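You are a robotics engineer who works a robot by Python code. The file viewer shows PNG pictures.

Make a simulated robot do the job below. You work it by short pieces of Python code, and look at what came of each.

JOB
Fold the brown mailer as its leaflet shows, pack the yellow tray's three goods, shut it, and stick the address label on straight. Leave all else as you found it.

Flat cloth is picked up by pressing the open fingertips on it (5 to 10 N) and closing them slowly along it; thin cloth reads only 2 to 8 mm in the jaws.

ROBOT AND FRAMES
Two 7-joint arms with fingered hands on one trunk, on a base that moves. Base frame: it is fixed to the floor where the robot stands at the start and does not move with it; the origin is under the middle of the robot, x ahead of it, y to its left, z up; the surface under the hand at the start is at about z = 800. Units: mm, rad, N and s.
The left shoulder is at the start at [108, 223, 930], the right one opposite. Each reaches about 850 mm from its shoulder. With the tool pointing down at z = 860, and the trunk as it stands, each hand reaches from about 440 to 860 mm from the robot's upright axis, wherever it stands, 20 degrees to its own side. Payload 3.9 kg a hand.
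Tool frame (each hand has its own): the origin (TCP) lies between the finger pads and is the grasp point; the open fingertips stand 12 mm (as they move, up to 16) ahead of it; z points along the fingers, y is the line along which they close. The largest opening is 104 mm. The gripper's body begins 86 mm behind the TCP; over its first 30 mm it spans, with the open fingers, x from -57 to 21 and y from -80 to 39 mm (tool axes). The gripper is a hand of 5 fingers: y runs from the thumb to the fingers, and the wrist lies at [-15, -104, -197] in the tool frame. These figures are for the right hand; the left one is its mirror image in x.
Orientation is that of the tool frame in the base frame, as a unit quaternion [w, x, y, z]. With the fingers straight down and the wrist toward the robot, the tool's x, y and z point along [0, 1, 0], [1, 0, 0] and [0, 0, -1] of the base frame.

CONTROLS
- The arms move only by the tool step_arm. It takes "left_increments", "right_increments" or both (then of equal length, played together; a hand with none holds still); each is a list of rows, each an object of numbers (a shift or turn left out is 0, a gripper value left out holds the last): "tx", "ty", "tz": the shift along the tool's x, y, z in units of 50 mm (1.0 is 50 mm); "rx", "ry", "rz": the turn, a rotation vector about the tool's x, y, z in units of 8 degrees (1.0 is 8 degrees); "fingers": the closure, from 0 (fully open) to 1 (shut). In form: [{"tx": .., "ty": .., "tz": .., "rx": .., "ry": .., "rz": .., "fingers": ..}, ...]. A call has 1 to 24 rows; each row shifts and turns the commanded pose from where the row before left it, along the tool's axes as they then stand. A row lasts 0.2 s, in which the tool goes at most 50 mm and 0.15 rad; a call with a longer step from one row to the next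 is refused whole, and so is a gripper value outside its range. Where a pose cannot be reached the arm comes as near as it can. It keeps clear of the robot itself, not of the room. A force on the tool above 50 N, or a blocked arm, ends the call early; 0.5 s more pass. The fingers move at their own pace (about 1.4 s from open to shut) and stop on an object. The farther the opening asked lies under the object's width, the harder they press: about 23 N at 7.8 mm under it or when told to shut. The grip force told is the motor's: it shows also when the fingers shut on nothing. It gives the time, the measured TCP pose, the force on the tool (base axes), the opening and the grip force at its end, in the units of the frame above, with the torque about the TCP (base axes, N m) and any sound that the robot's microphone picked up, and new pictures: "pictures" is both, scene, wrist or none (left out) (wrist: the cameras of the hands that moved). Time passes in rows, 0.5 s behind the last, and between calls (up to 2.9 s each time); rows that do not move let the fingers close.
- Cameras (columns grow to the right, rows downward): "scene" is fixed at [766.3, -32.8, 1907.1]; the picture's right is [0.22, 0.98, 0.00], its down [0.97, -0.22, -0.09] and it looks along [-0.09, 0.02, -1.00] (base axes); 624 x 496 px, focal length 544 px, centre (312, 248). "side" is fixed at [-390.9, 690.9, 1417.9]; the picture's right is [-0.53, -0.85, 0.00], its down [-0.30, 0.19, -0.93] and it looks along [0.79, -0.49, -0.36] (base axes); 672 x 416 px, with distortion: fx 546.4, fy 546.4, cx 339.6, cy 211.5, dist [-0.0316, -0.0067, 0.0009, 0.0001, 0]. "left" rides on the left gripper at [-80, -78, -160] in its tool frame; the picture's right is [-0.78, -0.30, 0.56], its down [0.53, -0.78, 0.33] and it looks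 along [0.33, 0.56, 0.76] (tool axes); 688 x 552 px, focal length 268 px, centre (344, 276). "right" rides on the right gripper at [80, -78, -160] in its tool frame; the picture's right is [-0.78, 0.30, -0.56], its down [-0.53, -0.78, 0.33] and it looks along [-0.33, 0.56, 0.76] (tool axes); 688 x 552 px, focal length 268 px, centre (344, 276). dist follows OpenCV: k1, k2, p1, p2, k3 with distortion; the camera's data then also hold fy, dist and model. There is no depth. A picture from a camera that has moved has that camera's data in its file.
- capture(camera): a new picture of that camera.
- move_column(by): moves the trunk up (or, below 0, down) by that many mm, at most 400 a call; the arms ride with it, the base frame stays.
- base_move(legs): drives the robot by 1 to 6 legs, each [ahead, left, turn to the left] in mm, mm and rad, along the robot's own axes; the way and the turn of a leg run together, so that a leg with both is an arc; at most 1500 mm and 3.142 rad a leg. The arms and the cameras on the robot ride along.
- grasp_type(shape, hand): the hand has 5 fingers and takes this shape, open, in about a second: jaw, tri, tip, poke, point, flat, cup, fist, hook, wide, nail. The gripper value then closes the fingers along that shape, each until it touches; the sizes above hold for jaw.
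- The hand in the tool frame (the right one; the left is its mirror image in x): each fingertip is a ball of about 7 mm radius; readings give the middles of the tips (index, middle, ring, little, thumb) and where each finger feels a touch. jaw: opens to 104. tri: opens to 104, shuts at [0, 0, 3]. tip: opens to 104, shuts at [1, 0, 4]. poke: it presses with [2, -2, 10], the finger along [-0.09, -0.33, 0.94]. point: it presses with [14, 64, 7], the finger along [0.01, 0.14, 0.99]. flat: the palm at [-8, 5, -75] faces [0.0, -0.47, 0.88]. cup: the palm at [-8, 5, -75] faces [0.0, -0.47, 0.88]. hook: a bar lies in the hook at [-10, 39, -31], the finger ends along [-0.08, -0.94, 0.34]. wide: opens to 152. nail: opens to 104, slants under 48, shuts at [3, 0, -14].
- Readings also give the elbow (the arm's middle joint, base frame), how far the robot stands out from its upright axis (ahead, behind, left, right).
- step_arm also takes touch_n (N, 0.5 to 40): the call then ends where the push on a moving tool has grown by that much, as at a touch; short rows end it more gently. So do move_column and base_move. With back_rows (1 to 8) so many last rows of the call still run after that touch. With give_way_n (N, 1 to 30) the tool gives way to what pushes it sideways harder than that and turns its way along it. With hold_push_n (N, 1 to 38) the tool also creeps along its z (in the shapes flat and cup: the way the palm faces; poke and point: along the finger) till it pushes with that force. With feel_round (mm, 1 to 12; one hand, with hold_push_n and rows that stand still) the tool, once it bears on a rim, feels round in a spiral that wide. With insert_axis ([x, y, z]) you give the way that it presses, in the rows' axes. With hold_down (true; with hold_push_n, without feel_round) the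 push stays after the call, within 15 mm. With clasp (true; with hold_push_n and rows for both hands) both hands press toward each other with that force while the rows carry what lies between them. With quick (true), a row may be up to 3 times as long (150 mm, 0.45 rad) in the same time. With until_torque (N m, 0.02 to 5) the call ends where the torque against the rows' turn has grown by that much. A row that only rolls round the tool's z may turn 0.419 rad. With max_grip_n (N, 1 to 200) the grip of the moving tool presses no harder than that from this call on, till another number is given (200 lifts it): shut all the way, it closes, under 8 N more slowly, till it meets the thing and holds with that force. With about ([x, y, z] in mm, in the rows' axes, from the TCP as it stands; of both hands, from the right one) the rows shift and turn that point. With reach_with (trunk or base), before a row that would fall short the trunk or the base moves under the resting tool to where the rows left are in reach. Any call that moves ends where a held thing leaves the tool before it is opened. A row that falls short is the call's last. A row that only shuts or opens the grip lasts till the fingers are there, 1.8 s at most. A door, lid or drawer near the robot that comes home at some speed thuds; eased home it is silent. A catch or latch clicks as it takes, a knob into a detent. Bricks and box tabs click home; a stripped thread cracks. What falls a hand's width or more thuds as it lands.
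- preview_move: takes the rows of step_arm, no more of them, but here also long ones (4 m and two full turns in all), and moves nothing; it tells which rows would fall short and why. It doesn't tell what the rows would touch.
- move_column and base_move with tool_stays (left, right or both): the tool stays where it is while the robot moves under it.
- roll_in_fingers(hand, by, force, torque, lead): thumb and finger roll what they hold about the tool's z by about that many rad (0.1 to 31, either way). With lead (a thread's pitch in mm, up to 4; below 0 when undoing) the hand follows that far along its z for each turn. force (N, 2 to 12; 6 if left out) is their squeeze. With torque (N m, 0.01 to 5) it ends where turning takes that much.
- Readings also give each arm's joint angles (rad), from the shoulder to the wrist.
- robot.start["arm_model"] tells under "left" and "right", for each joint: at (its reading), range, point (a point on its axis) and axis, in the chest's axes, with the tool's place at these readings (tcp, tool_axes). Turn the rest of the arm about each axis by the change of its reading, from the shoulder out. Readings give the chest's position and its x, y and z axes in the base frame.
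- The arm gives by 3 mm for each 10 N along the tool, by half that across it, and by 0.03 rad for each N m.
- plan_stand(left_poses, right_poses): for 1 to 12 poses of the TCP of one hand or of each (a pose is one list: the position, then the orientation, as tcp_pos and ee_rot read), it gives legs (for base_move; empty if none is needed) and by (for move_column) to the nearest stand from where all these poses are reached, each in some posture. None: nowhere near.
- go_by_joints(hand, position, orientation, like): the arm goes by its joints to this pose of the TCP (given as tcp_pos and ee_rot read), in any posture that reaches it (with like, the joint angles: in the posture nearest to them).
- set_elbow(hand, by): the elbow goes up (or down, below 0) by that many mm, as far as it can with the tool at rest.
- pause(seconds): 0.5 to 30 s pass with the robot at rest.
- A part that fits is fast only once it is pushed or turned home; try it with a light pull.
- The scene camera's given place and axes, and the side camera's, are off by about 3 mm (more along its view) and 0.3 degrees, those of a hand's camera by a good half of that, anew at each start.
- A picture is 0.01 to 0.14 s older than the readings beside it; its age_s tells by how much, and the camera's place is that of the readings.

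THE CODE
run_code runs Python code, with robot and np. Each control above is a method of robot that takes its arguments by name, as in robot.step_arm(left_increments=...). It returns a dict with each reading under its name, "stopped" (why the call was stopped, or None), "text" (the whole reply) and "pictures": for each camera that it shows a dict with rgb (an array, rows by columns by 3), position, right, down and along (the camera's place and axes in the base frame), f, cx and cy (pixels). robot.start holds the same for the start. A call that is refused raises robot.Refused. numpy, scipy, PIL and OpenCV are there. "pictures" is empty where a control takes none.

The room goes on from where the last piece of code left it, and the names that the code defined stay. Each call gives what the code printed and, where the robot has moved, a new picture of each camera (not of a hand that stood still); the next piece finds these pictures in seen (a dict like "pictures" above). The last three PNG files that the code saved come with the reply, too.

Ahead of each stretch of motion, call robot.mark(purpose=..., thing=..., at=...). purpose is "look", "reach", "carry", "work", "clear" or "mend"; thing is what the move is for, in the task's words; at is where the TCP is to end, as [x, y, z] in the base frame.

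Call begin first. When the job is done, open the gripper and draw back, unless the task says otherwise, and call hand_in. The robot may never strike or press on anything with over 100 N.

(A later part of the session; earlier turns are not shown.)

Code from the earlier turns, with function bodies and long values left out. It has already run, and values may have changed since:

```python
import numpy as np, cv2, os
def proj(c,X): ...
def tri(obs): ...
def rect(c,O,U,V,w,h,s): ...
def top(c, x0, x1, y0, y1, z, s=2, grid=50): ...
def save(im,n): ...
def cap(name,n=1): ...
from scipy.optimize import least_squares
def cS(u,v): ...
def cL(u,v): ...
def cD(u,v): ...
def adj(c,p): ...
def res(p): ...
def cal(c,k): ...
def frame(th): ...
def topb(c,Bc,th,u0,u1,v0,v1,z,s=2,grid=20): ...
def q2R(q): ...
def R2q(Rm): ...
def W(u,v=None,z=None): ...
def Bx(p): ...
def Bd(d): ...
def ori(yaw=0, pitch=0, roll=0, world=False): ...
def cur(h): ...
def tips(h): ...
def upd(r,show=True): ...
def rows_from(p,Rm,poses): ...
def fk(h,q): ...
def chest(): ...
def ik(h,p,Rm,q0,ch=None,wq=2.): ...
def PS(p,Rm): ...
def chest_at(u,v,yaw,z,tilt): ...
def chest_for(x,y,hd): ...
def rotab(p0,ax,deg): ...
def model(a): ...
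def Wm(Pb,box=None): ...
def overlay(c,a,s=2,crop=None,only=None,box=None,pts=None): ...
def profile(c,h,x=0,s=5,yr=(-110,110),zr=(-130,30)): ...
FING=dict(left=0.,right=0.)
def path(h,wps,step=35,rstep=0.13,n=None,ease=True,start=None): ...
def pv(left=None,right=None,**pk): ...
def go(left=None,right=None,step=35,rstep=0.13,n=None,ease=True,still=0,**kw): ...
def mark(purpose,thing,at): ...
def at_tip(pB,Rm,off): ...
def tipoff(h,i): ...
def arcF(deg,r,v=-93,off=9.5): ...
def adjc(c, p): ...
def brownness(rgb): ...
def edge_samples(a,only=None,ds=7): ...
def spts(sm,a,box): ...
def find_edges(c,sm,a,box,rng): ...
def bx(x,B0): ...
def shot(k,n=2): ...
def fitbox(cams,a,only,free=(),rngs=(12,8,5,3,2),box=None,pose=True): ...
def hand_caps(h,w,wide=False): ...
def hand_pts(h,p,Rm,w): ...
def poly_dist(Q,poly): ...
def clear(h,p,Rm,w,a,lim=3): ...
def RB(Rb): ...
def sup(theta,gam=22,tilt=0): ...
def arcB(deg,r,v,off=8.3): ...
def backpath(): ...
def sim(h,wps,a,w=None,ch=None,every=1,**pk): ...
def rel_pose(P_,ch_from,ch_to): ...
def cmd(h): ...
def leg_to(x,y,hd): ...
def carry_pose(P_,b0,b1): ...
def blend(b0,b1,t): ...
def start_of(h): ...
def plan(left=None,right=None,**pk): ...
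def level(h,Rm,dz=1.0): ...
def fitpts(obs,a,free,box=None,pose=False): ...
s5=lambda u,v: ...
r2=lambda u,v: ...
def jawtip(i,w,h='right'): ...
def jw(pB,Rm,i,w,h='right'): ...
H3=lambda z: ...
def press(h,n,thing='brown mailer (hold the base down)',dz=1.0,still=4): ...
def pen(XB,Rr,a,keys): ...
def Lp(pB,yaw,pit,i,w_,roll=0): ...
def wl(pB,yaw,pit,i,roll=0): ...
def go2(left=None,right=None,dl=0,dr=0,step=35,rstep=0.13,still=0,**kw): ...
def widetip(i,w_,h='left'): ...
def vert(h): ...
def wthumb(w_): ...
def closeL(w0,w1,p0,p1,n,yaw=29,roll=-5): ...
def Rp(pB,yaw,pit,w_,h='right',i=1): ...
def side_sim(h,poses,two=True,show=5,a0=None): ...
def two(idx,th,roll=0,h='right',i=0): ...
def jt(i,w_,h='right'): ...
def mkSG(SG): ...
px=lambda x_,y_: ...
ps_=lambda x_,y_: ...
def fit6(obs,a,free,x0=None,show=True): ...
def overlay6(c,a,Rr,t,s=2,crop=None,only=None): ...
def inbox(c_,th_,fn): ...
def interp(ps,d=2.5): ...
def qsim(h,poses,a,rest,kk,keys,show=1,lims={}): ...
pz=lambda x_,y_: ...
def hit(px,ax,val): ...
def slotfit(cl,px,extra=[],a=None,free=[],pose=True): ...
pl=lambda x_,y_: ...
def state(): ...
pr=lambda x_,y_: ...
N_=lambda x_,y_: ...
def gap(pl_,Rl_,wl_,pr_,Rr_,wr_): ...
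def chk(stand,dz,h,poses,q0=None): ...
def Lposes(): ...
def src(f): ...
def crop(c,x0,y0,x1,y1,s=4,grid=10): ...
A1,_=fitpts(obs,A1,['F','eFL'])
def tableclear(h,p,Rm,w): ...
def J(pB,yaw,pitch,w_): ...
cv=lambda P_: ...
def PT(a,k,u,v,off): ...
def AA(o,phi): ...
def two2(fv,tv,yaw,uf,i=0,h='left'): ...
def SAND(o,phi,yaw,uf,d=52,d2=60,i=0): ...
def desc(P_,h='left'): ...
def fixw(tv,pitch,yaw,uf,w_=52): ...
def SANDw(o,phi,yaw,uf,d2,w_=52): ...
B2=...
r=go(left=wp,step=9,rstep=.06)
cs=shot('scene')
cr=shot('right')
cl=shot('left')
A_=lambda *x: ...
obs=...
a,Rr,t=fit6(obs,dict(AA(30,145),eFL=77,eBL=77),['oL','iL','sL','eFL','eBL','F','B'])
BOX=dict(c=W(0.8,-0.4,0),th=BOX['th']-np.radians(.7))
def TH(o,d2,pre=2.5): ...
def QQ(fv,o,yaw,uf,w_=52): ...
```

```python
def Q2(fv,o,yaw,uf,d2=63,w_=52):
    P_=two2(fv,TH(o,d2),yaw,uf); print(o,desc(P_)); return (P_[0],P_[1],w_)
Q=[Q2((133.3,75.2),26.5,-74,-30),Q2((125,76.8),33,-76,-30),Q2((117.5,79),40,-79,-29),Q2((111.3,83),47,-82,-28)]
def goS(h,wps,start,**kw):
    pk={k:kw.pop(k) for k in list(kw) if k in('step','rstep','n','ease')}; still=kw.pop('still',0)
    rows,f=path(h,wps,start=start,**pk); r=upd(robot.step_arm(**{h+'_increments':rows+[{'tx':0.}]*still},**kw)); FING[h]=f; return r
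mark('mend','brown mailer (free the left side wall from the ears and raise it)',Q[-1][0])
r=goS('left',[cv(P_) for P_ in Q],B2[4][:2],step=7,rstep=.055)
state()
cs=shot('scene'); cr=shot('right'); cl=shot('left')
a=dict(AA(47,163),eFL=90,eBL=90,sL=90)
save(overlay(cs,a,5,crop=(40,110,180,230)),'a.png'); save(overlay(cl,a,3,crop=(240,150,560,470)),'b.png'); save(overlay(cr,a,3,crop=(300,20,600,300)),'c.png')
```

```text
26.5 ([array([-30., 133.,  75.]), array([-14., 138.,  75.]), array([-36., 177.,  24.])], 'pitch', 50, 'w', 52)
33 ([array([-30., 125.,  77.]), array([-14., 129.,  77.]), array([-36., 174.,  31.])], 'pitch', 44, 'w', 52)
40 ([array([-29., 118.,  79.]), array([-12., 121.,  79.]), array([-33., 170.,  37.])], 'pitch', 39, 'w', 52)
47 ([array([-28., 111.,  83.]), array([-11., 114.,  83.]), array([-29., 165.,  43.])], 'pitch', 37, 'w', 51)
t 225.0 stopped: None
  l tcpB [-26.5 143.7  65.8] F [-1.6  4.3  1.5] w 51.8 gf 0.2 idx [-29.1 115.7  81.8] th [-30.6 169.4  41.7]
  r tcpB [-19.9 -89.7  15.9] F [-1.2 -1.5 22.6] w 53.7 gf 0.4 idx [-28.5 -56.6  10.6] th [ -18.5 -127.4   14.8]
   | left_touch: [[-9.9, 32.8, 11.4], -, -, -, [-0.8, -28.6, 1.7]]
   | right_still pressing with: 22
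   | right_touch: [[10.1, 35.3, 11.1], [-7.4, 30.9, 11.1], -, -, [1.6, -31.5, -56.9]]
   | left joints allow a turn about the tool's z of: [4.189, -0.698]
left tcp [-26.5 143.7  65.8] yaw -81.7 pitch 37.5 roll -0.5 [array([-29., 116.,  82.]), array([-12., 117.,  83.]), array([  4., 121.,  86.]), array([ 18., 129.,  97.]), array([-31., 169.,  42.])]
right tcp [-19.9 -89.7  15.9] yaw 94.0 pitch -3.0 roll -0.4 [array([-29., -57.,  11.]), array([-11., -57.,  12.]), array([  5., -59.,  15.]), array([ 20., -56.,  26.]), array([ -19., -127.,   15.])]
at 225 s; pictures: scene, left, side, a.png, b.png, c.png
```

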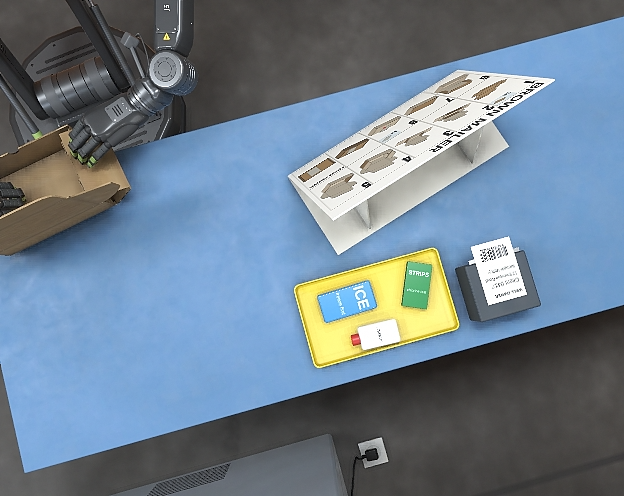

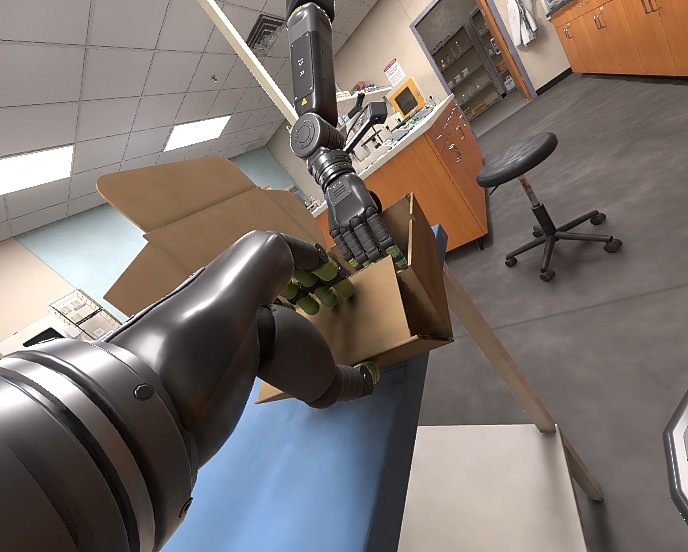

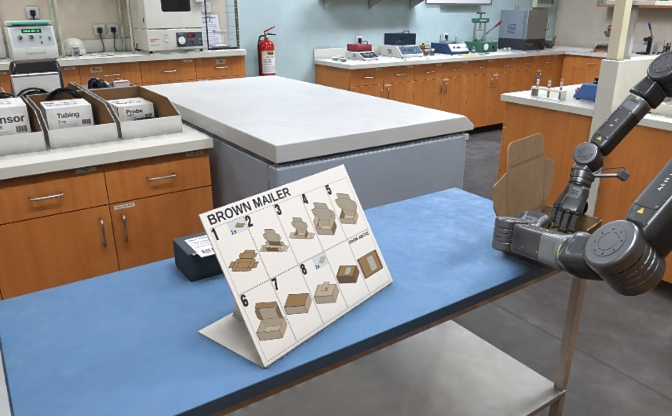

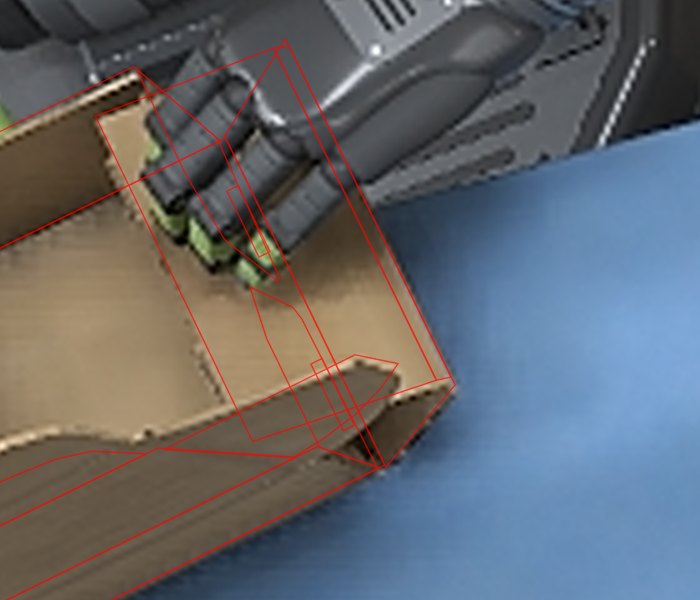

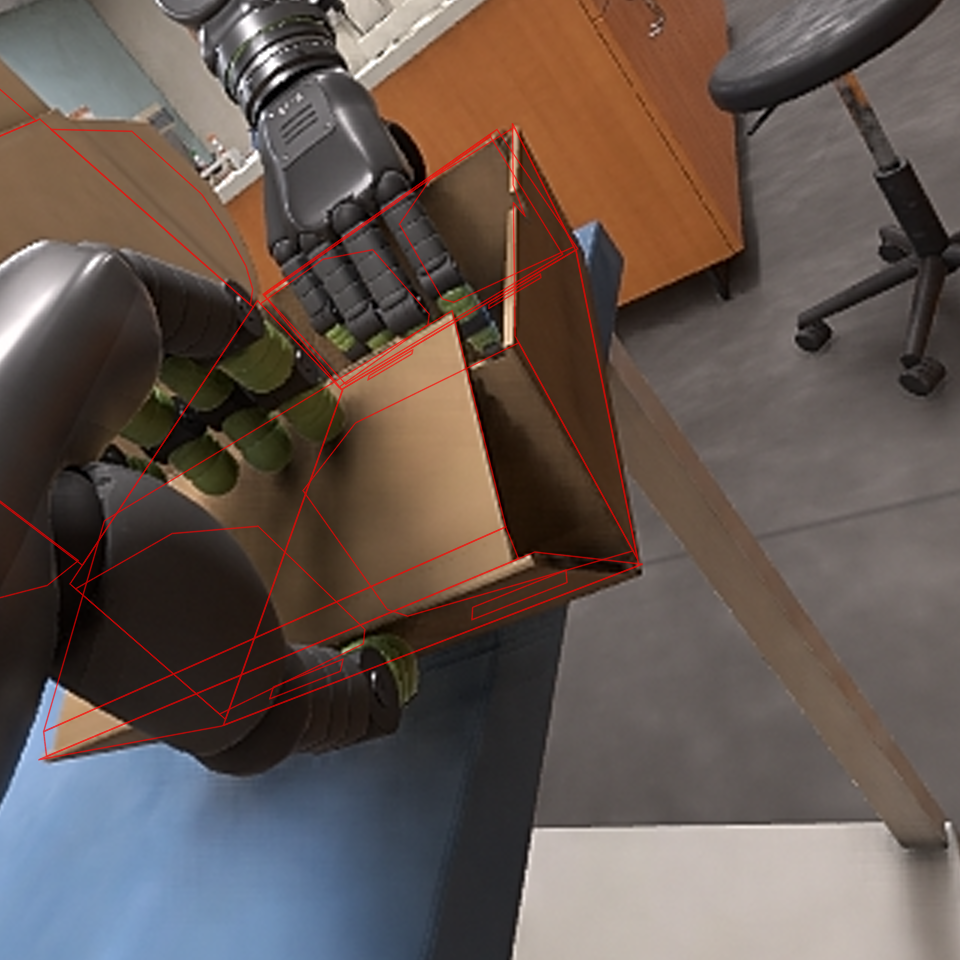

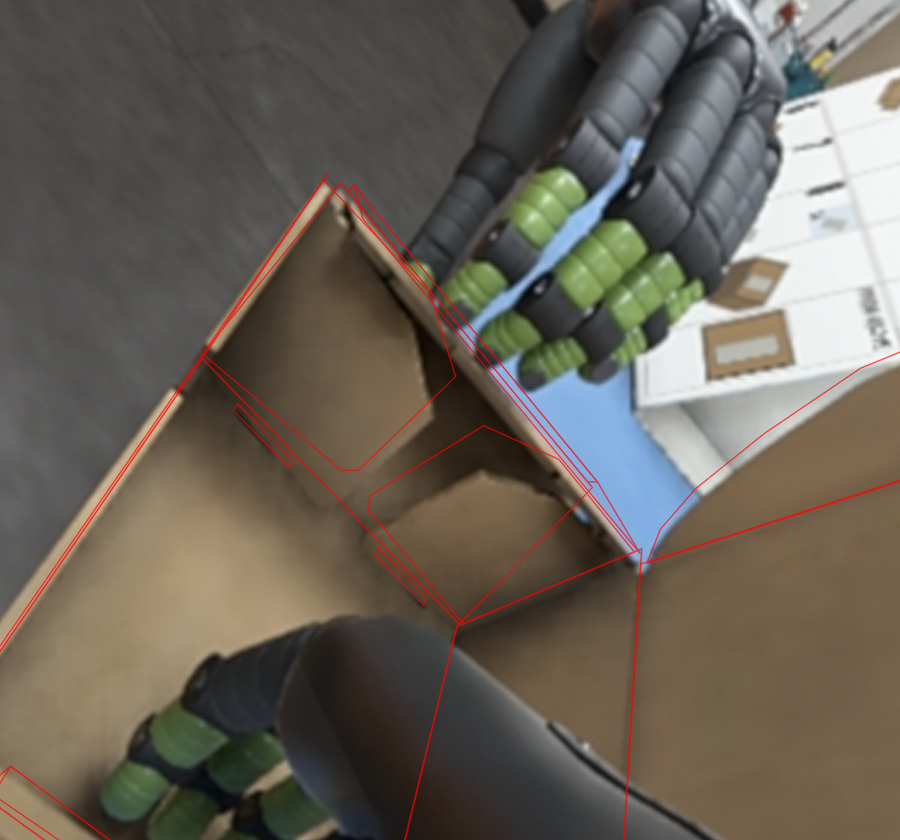

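```python
Qb=[Q2((103,86.3),55,-85,-27),Q2((88,90.5),68,-88,-26,62),Q2((72,86),80,-90,-25,59)]
P_=two2((67.5,78),(128.3,52),-90,-25); Qb.append((P_[0],P_[1],52)); print(desc(P_))
P_=two2((70,62),(127.5,46),-90,-25); Qb.append(P_); print(desc(P_))
a=dict(A1,oL=47,iL=116,eFL=90,eBL=90); a.pop('sL',None)
a=qsim('left',interp(Q[-1:]+Qb,3),a,{'oL':25,'iL':78},{'oL':1,'iL':.5},['oL','sL','iL'],show=3,lims={'oL':(0,90),'iL':(-10,185)})
print([gap(*P_,*cur('right'),55) for P_ in Qb])
```

```text
55 ([array([-27., 103.,  86.]), array([-10., 105.,  87.]), array([-26., 159.,  49.])], 'pitch', 34, 'w', 51)
68 ([array([-26.,  88.,  90.]), array([-9., 89., 91.]), array([-22., 146.,  56.])], 'pitch', 31, 'w', 52)
80 ([array([-25.,  72.,  86.]), array([-8., 72., 86.]), array([-19., 134.,  58.])], 'pitch', 25, 'w', 53)
([array([-25.,  67.,  78.]), array([-8., 68., 78.]), array([-19., 128.,  52.])], 'pitch', 24, 'w', 51)
([array([-25.,  70.,  62.]), array([-8., 70., 62.]), array([-19., 127.,  46.])], 'pitch', 16, 'w', 45)
0 52 {'oL': 53, 'iL': 115} {'th/oL': -0.2, 'idx/iL': -0.0, 'mid/iL': -0.1}
3 52 {'oL': 61, 'iL': 110} {'th/oL': -0.2, 'idx/iL': 0.2, 'mid/iL': -0.1}
6 52 {'oL': 69, 'iL': 104} {'th/oL': -0.2, 'idx/iL': 0.3, 'mid/iL': -0.1}
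9 52 {'oL': 76, 'iL': 101} {'th/oL': -0.3, 'mid/iL': -0.1}
12 52 {'oL': 83, 'iL': 98} {'th/oL': -0.3, 'mid/iL': -0.1}
15 51 {'oL': 88, 'iL': 105} {'th/oL': -0.4, 'idx/iL': 0.1, 'mid/iL': -0.1}
18 48 {'oL': 88, 'iL': 113} {'th/oL': -0.4, 'idx/iL': -0.0, 'mid/iL': -0.1}
21 45 {'oL': 89, 'iL': 121} {'th/oL': -0.5, 'idx/iL': -0.1, 'mid/iL': -0.1}
[(np.float64(134.0), 'mid', 'ringP'), (np.float64(119.7), 'mid', 'midP'), (np.float64(102.4), 'ring', 'litP'), (np.float64(95.9), 'mid', 'ringP'), (np.float64(96.0), 'mid', 'midP')]
at 225 s; pictures: none, as the robot has not moved
```

```python
mark('work','brown mailer (raise the left side wall, inner wall over)',Qb[3][0])
r=goS('left',[cv(P_) for P_ in Qb[:4]],Q[-1][:2],step=11,rstep=.08)
state()
cs=shot('scene'); cr=shot('right'); cl=shot('left')
a=dict(AA(86,192),eFL=88,eBL=88,sL=90)
save(overlay(cs,a,5,crop=(20,110,160,230)),'a.png'); save(overlay(cl,a,3,crop=(240,150,560,470)),'b.png'); save(overlay(cr,a,3,crop=(300,20,600,300)),'c.png')
```

```text
t 227.0 stopped: None
  l tcpB [-18.5  99.3  69.2] F [-1.4  2.   4.1] w 51.8 gf 0.1 idx [-24.4  68.2  78.6] th [-17.5 128.9  52. ]
  r tcpB [-19.8 -89.7  15.9] F [-0.6 -0.4 21.7] w 53.7 gf 0.8 idx [-28.4 -56.7  10.6] th [ -18.5 -127.4   14.8]
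   | left_touch: [-, [11.8, 34.7, 12.5], -, -, [1.3, -27.5, 4.6]]
   | right_still pressing with: 22
   | right_touch: [[9.8, 35.2, 11.5], [-6.8, 30.0, 11.1], -, -, [1.4, -31.4, -57.2]]
   | left joints allow a turn about the tool's z of: [4.363, -0.698]
left tcp [-18.5  99.3  69.2] yaw -89.9 pitch 23.9 roll -0.2 [array([-24.,  68.,  79.]), array([-7., 67., 79.]), array([ 8., 68., 83.]), array([23., 72., 95.]), array([-18., 129.,  52.])]
right tcp [-19.8 -89.7  15.9] yaw 94.0 pitch -2.9 roll -0.2 [array([-28., -57.,  11.]), array([-11., -57.,  12.]), array([  6., -59.,  15.]), array([ 20., -56.,  26.]), array([ -18., -127.,   15.])]
at 227 s; pictures: scene, left, side, a.png, b.png, c.png
```

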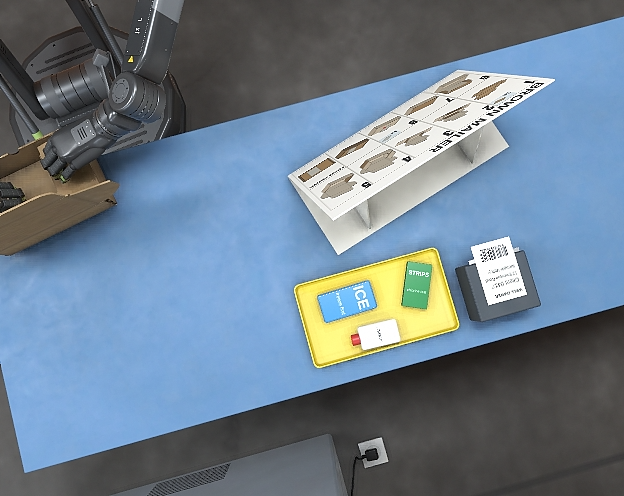

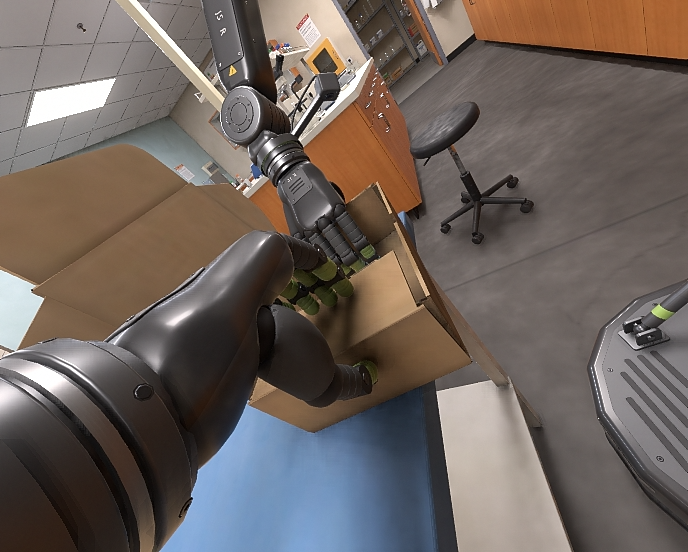

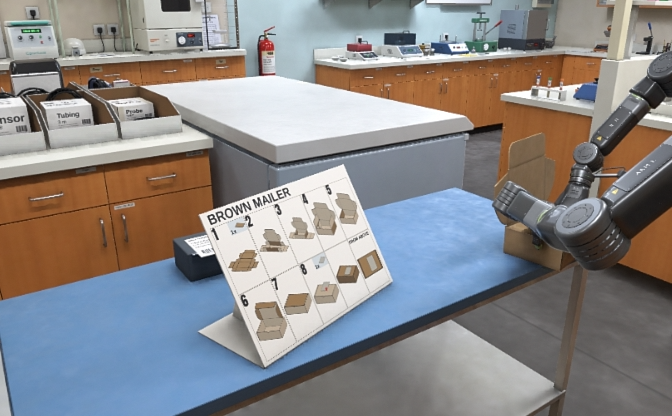

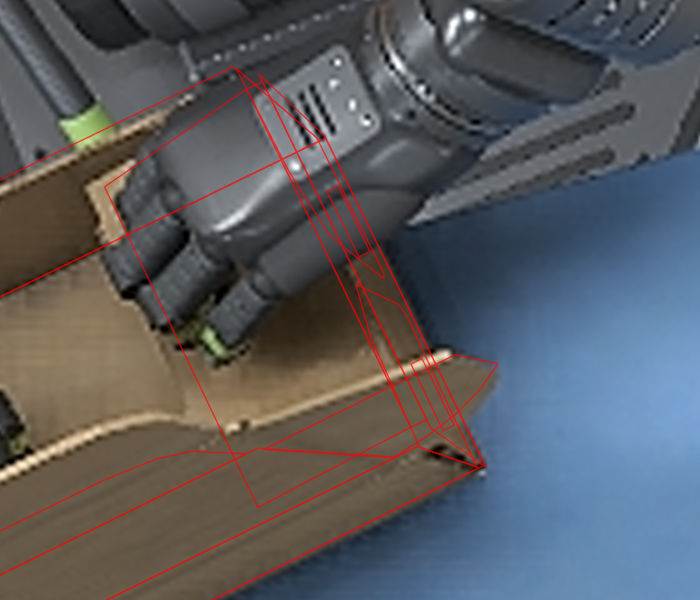

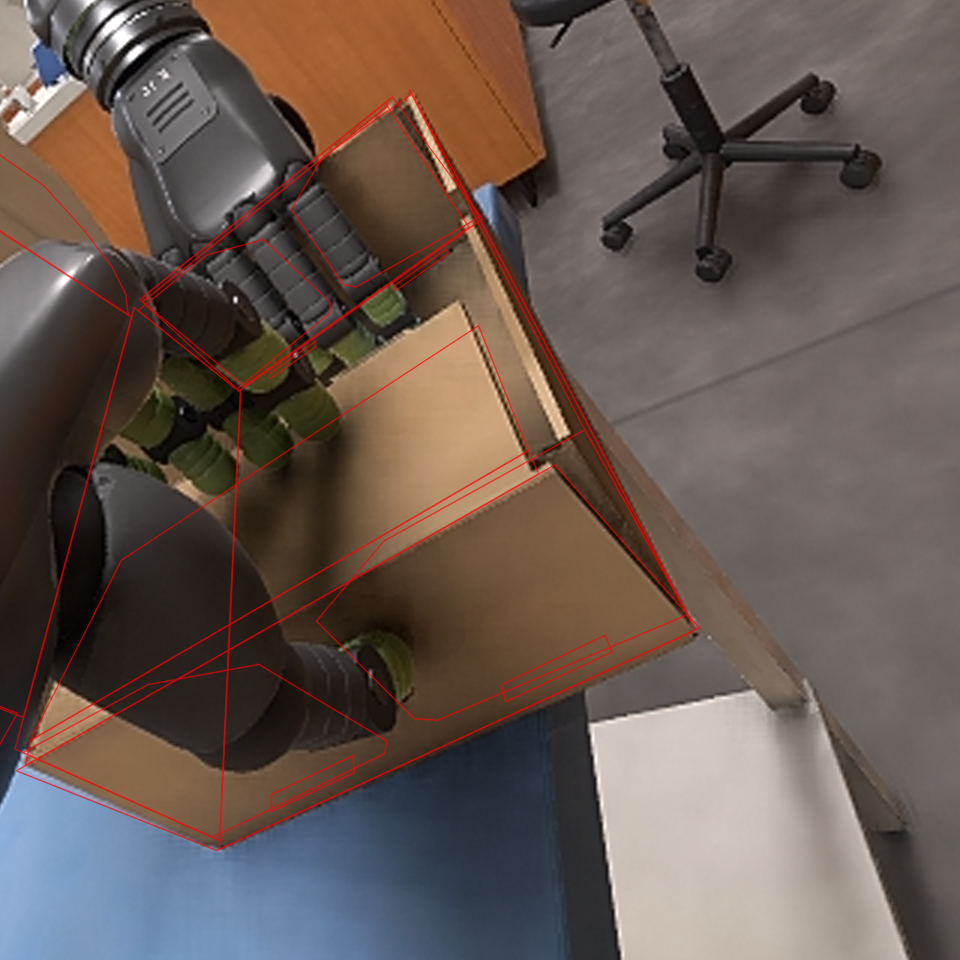

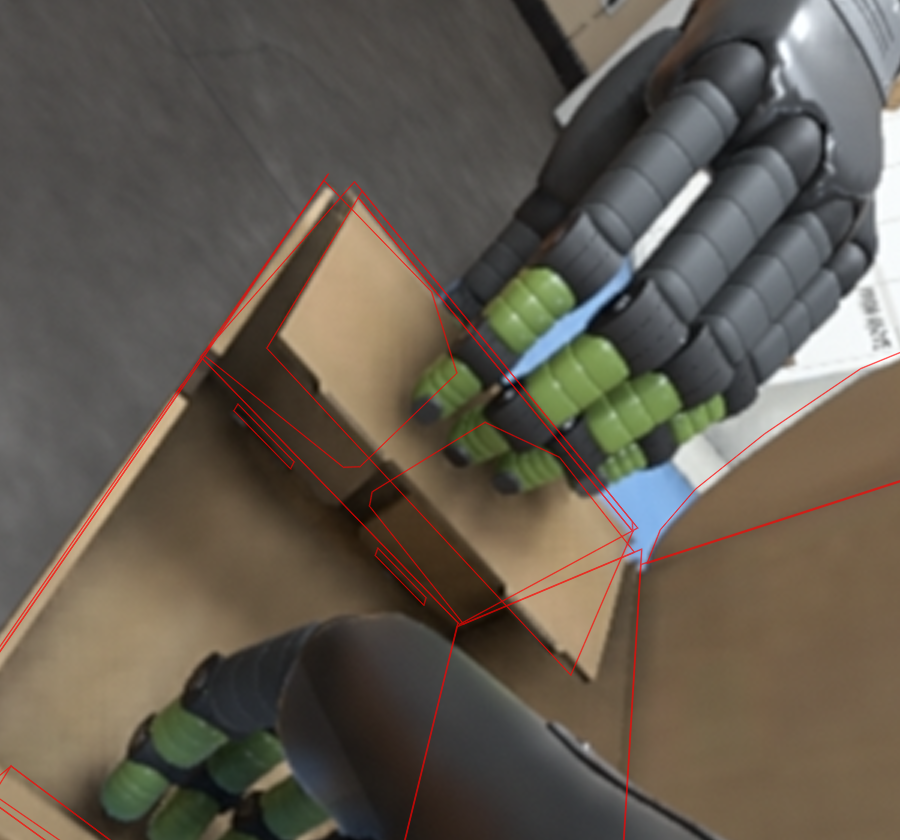

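```python
im=crop(cr,360,70,540,260,5).astype(float); save(np.clip(255*(im/255)**.6,0,255).astype(np.uint8),'a.png')
save(crop(cl,380,230,490,370,7),'b.png')
```

```text
at 227 s; pictures: a.png, b.png
```

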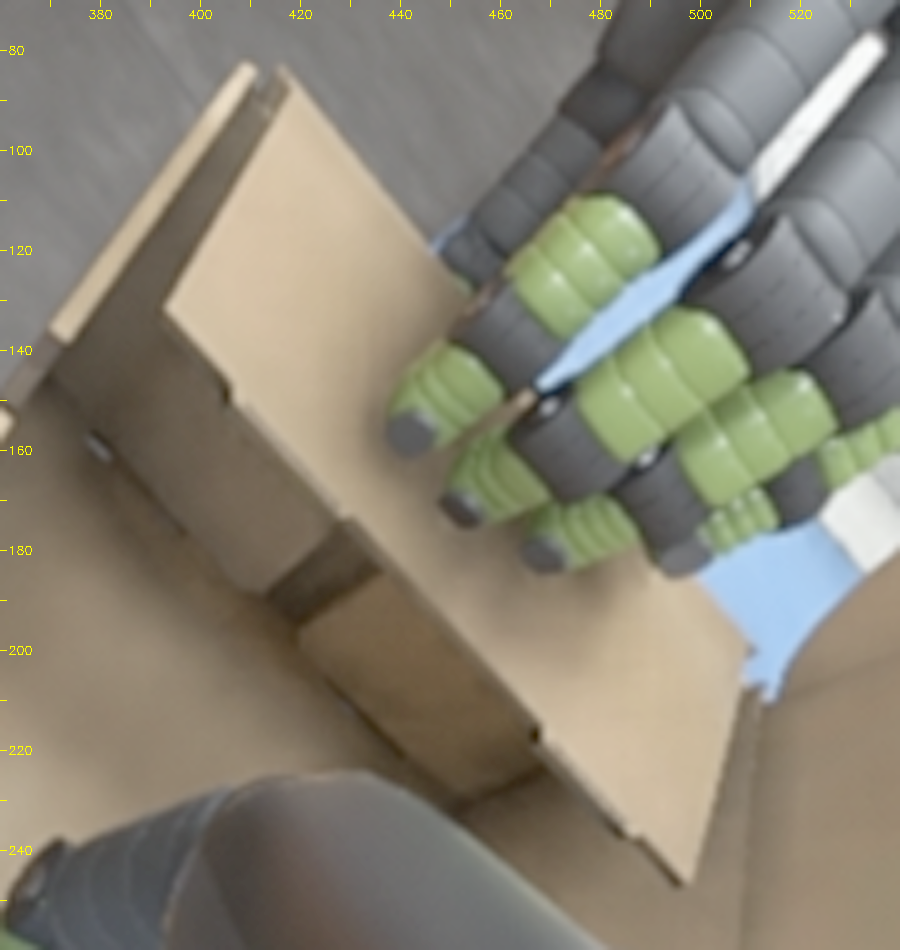

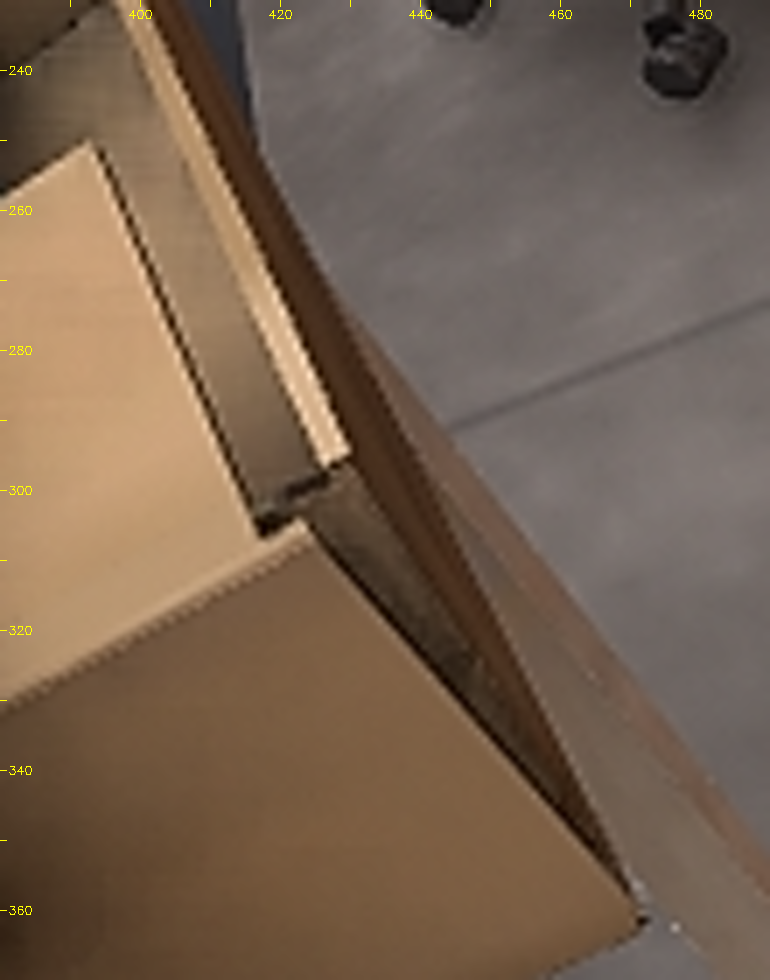

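```python
obs=[(cl,'oL',(-77.5,192),A_(423.5,305.5)),(cl,'oL',(-77.5,118),A_(472,361.5)),(cl,'iL',(-70.7,269.3),A_(393.5,250.7)),(cl,'F',(-149.5,115.5),A_(428.5,295.5)),(cl,'iL',(-74,198.5),A_(417,306)),(cl,'F',(-149.5,-115.5),A_(376.5,181.5)),
(cr,'F',(-149.5,115.5),A_(410,83)),(cr,'eFL',(-84,187.5),A_(413,189)),(cr,'eBL',(84,187.5),A_(420,196)),(cr,'iL',(70.7,269.3),A_(497,246.5)),(cr,'iL',(-70.7,269.3),A_(393,131.5)),(cr,'base',(-56,110),A_(378,157)),(cr,'base',(76.5,115.5),A_(451,232)),
(cs,'F',(-149.5,115.5),A_(67.5,124.7))]
a,Rr,t=fit6(obs[:-1],dict(AA(88,188),eFL=98,eBL=98,sL=88,F=85,B=86),['oL','iL','sL','eFL','eBL','F'])
```

```text
t [-0.5 -1.6 -2.3] rot [ 0.1  0.2 -0.9] {'oL': 87.3, 'iL': 94.4, 'sL': 121.2, 'eFL': 104.0, 'eBL': 101.9, 'F': 85.2} [-0.6  0.2  0.2 -0.5  0.2  0.6  0.3  0.2  0.8 -0.9  0.7 -0.2  1.   0.3
 -0.7 -0.8  0.4  0.1  0.1 -0.1  1.4  0.3 -0.3  1.7  0.1 -0.2]
at 227 s; pictures: none, as the robot has not moved
```

```python
Pu=fixw((127.5,52),40,-90,-25); print(desc(Pu))
mark('mend','brown mailer (let the left ears spring back against the side wall)',Pu[0])
r=goS('left',[cv(Pu)],Qb[3][:2],step=12,rstep=.1,ease=False)
state()
cr=shot('right'); cl=shot('left')
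a=dict(AA(88,166),eFL=88,eBL=88,sL=60)
save(overlay(cl,a,3,crop=(240,150,560,470)),'b.png'); save(overlay(cr,a,4,crop=(330,40,560,270)),'c.png')
```

```text
([array([-25.,  76.,  94.]), array([-8., 76., 95.]), array([-19., 127.,  52.])], 'pitch', 40, 'w', 52)
t 228.1 stopped: None
  l tcpB [-19.3 104.7  74.8] F [0.8 0.5 0.8] w 51.8 gf 0.1 idx [-25.3  77.4  92.4] th [-19.5 129.5  50.2]
  r tcpB [-19.8 -89.7  15.9] F [-1.  -0.6 22.1] w 53.7 gf 0.2 idx [-28.5 -56.7  10.6] th [ -18.4 -127.4   14.8]
   | left_touch: [-, -, -, -, [-0.6, -28.8, 6.3]]
   | right_still pressing with: 22
   | right_touch: [[9.7, 35.0, 11.1], [-7.2, 29.6, 11.5], -, -, [1.8, -32.1, -56.8]]
   | left joints allow a turn about the tool's z of: [4.363, -0.873]
left tcp [-19.3 104.7  74.8] yaw -90.1 pitch 39.8 roll -0.2 [array([-25.,  77.,  92.]), array([-8., 77., 92.]), array([ 8., 79., 97.]), array([ 22.,  85., 107.]), array([-20., 129.,  50.])]
right tcp [-19.8 -89.7  15.9] yaw 94.1 pitch -2.9 roll -0.2 [array([-28., -57.,  11.]), array([-11., -57.,  12.]), array([  5., -59.,  15.]), array([ 20., -56.,  26.]), array([ -18., -127.,   15.])]
at 228 s; pictures: scene, left, side, b.png, c.png
```

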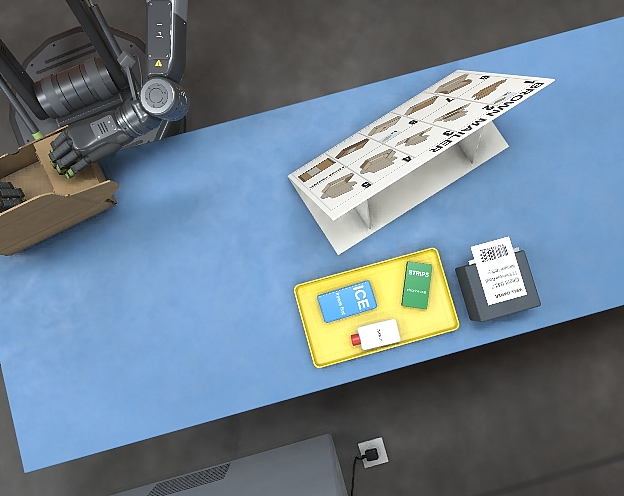

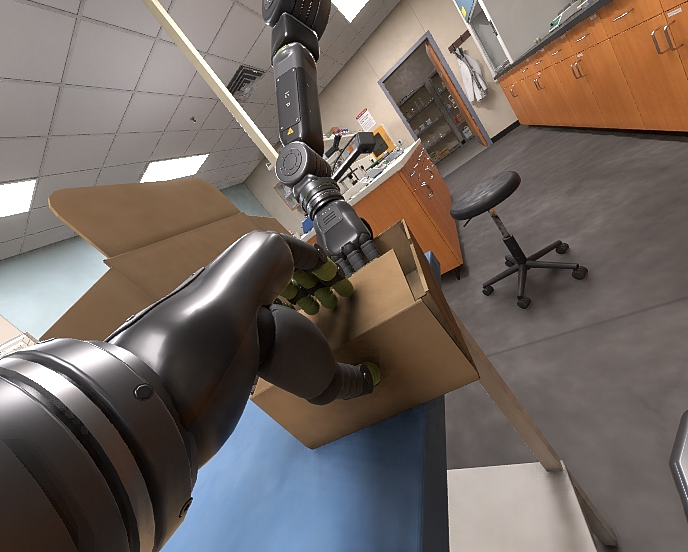

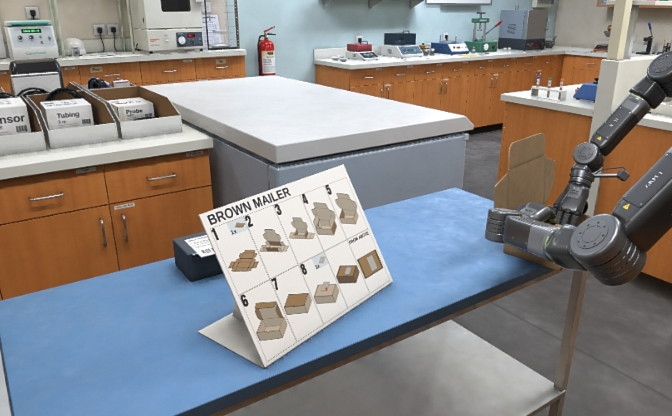

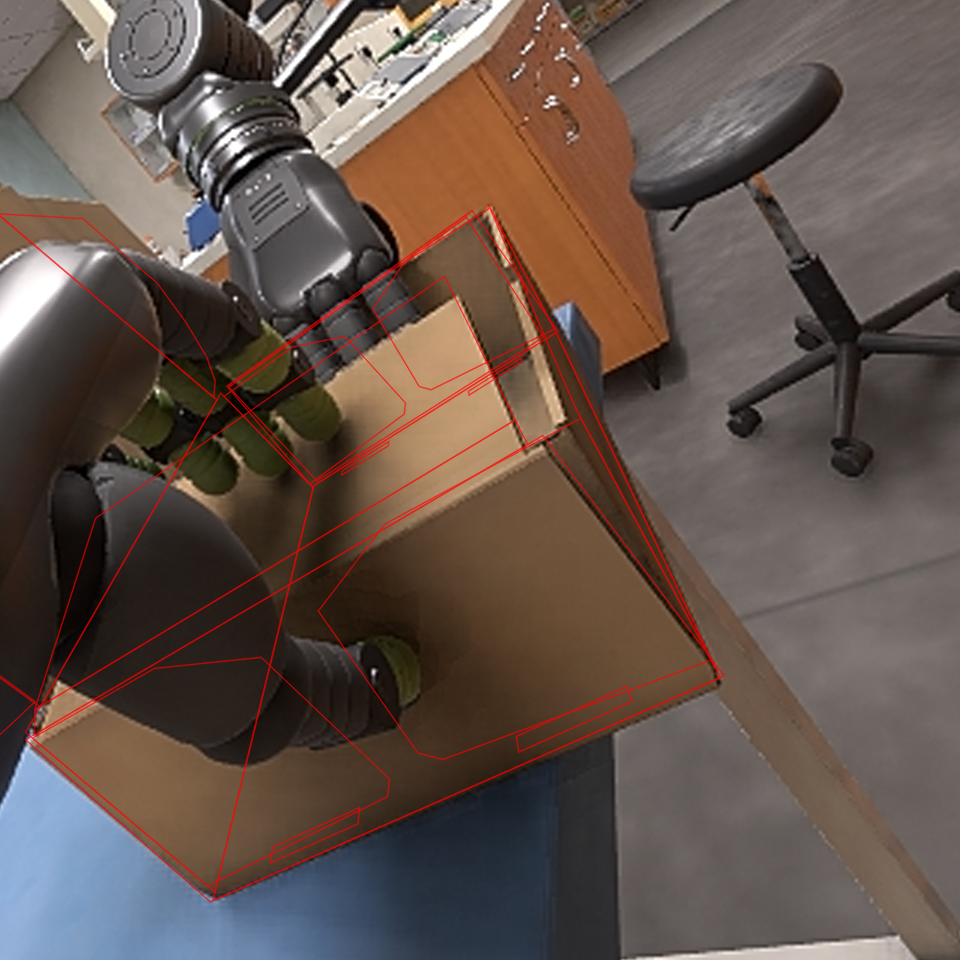

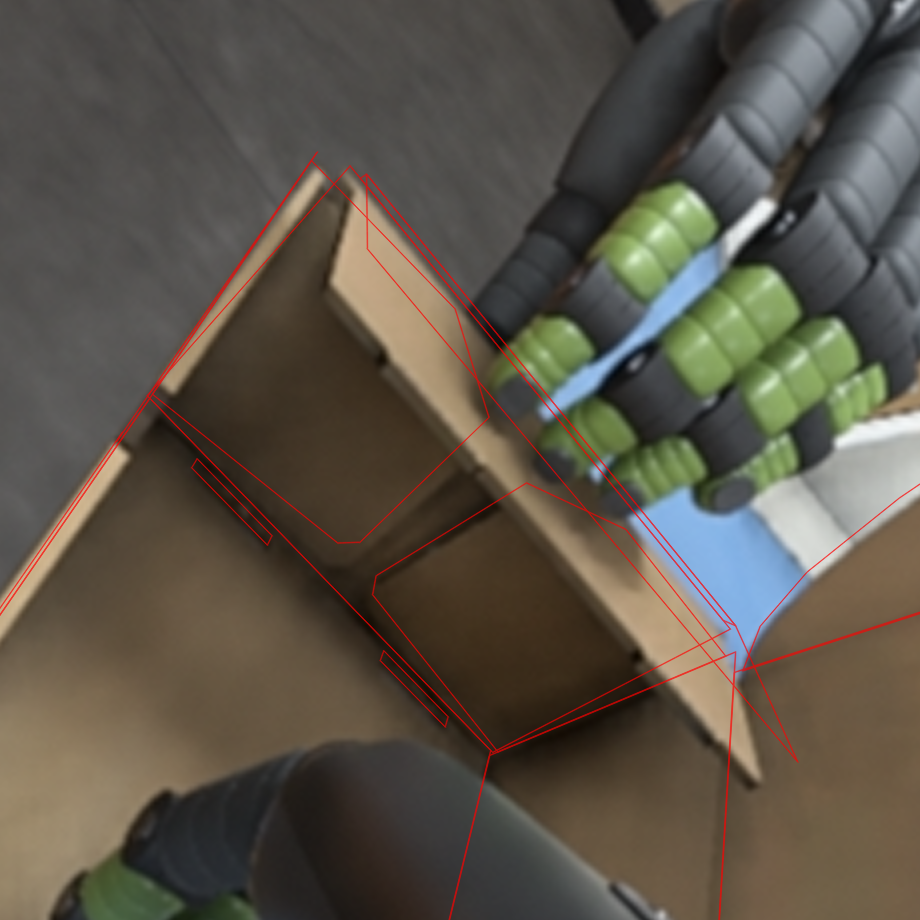

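```python
cr=shot('right',6)
im=crop(cr,360,110,500,250,7).astype(float); save(np.clip(255*(im/160)**.7,0,255).astype(np.uint8),'a.png')
for e in (88,92,96,100):
    a=dict(A1,F=85,B=86,eFL=e,eBL=e); print(e,proj(cr,W(PT(a,'eFL',-84,187.5,0)+[2,-1.6,-2.3])).round(1),proj(cr,W(PT(a,'eBL',84,187.5,0)+[2,-1.6,-2.3])).round(1))
```

```text
88 [418.1 180.1] [423.3 187. ]
92 [417.1 182.5] [422.4 189.4]
96 [415.9 184.8] [421.6 192.1]
100 [414.4 186.8] [421.  195.1]
at 228 s; pictures: a.png
```

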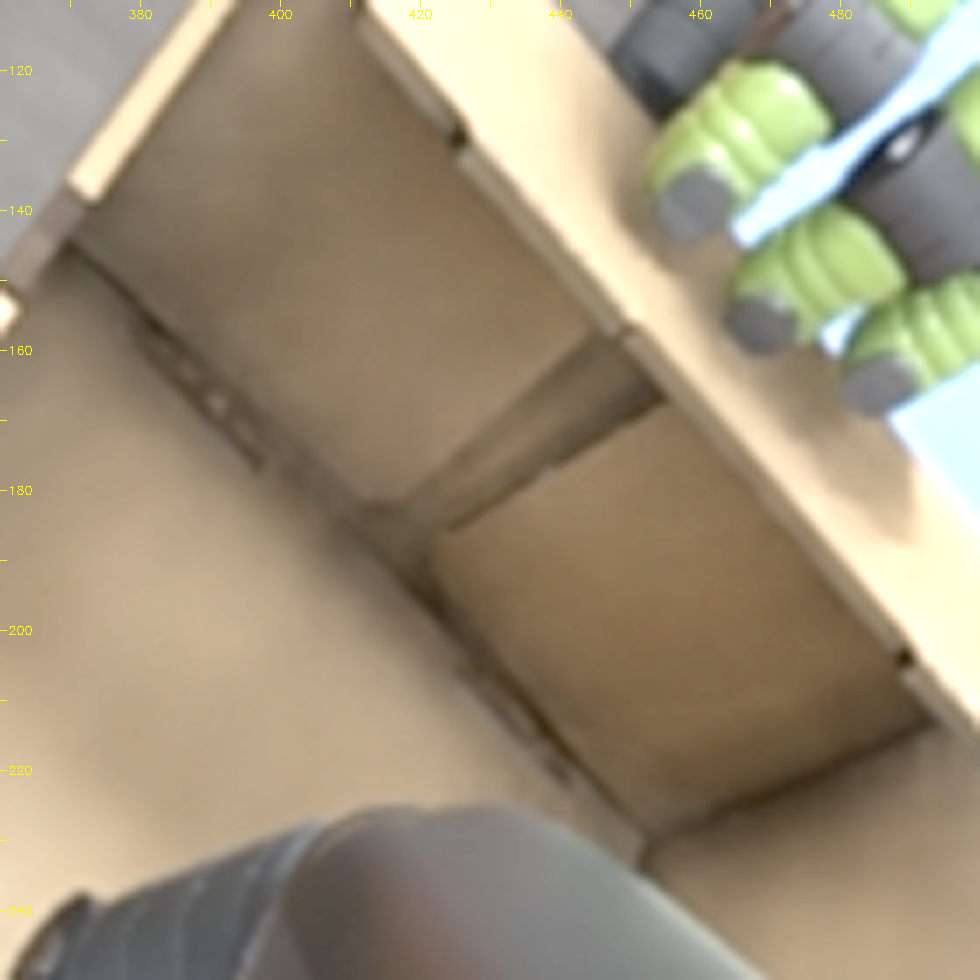

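```python
Pa=fixw((127.3,52),24,-90,-25); Pb=fixw((127.3,43),11,-90,-25)
def tcpP(v,z,pitch,u=-19): return (W(u,v,z),ori(-90,pitch))
cl_rows=[tcpP(101,41,7),tcpP(108,31,5),tcpP(114,25,3),tcpP(115.5,23,2)]
print(desc(Pa),desc(Pb),Bx(Pb[0]).round(1))
rows,_=path('left',[Pa[:2],Pb[:2]],start=Pu[:2],step=14,rstep=.12,ease=False)
r2=rows_from(Pb[0],Pb[1],[(p_,R_,1.0) for p_,R_ in cl_rows])
mark('work','brown mailer (fold the left inner wall down against the ears)',cl_rows[-1][0])
r=upd(robot.step_arm(left_increments=rows+r2+[{'tx':0.}]*2,max_grip_n=200)); FING['left']=1.
state()
cs=shot('scene'); cr=shot('right',4); cl=shot('left')
a=dict(A1,oL=90,iL=180,sL=90,eFL=90,eBL=90)
save(overlay(cl,a,3,crop=(240,150,560,470)),'b.png'); save(overlay(cr,a,4,crop=(330,40,560,270)),'c.png')
```

```text
([array([-25.,  66.,  79.]), array([-8., 66., 79.]), array([-19., 127.,  52.])], 'pitch', 24, 'w', 52) ([array([-25.,  61.,  55.]), array([-8., 61., 55.]), array([-19., 127.,  43.])], 'pitch', 11, 'w', 52) [-19.   95.1  52.8]
t 231.1 stopped: None
  l tcpB [-20.3 111.2  22.1] F [ 0.1 -5.7  2.9] w 32.0 gf 12.6 idx [-26.4  87.1  19.4] th [-22.  125.4  20.8]
  r tcpB [-19.8 -89.9  15.9] F [-0.9 -0.1 21.9] w 54.1 gf 0.0 idx [-28.4 -56.7  10.9] th [ -18.3 -127.6   14.8]
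   | left_mean force: [0.6, -3.79, 2.66]
   | left_touch: [[-5.6, 20.1, 5.2], [10.1, 20.0, 5.6], -, -, [-0.9, -8.1, 1.0]]
   | right_mean force: [-1.19, 0.17, 22.35]
   | right_still pressing with: 22
   | right_touch: [[10.2, 35.2, 11.1], [-7.4, 31.2, 11.7], -, -, [1.8, -31.6, -56.8]]
   | left joints allow a turn about the tool's z of: [4.887, -0.524]
left tcp [-20.3 111.2  22.1] yaw -90.1 pitch 2.0 roll -0.3 [array([-26.,  87.,  19.]), array([-11.,  86.,  19.]), array([ 6., 87., 22.]), array([21., 90., 34.]), array([-22., 125.,  21.])]
right tcp [-19.8 -89.9  15.9] yaw 94.1 pitch -2.9 roll -0.2 [array([-28., -57.,  11.]), array([-11., -57.,  12.]), array([  6., -59.,  15.]), array([ 20., -56.,  26.]), array([ -18., -128.,   15.])]
at 231 s; pictures: scene, left, side, b.png, c.png
```

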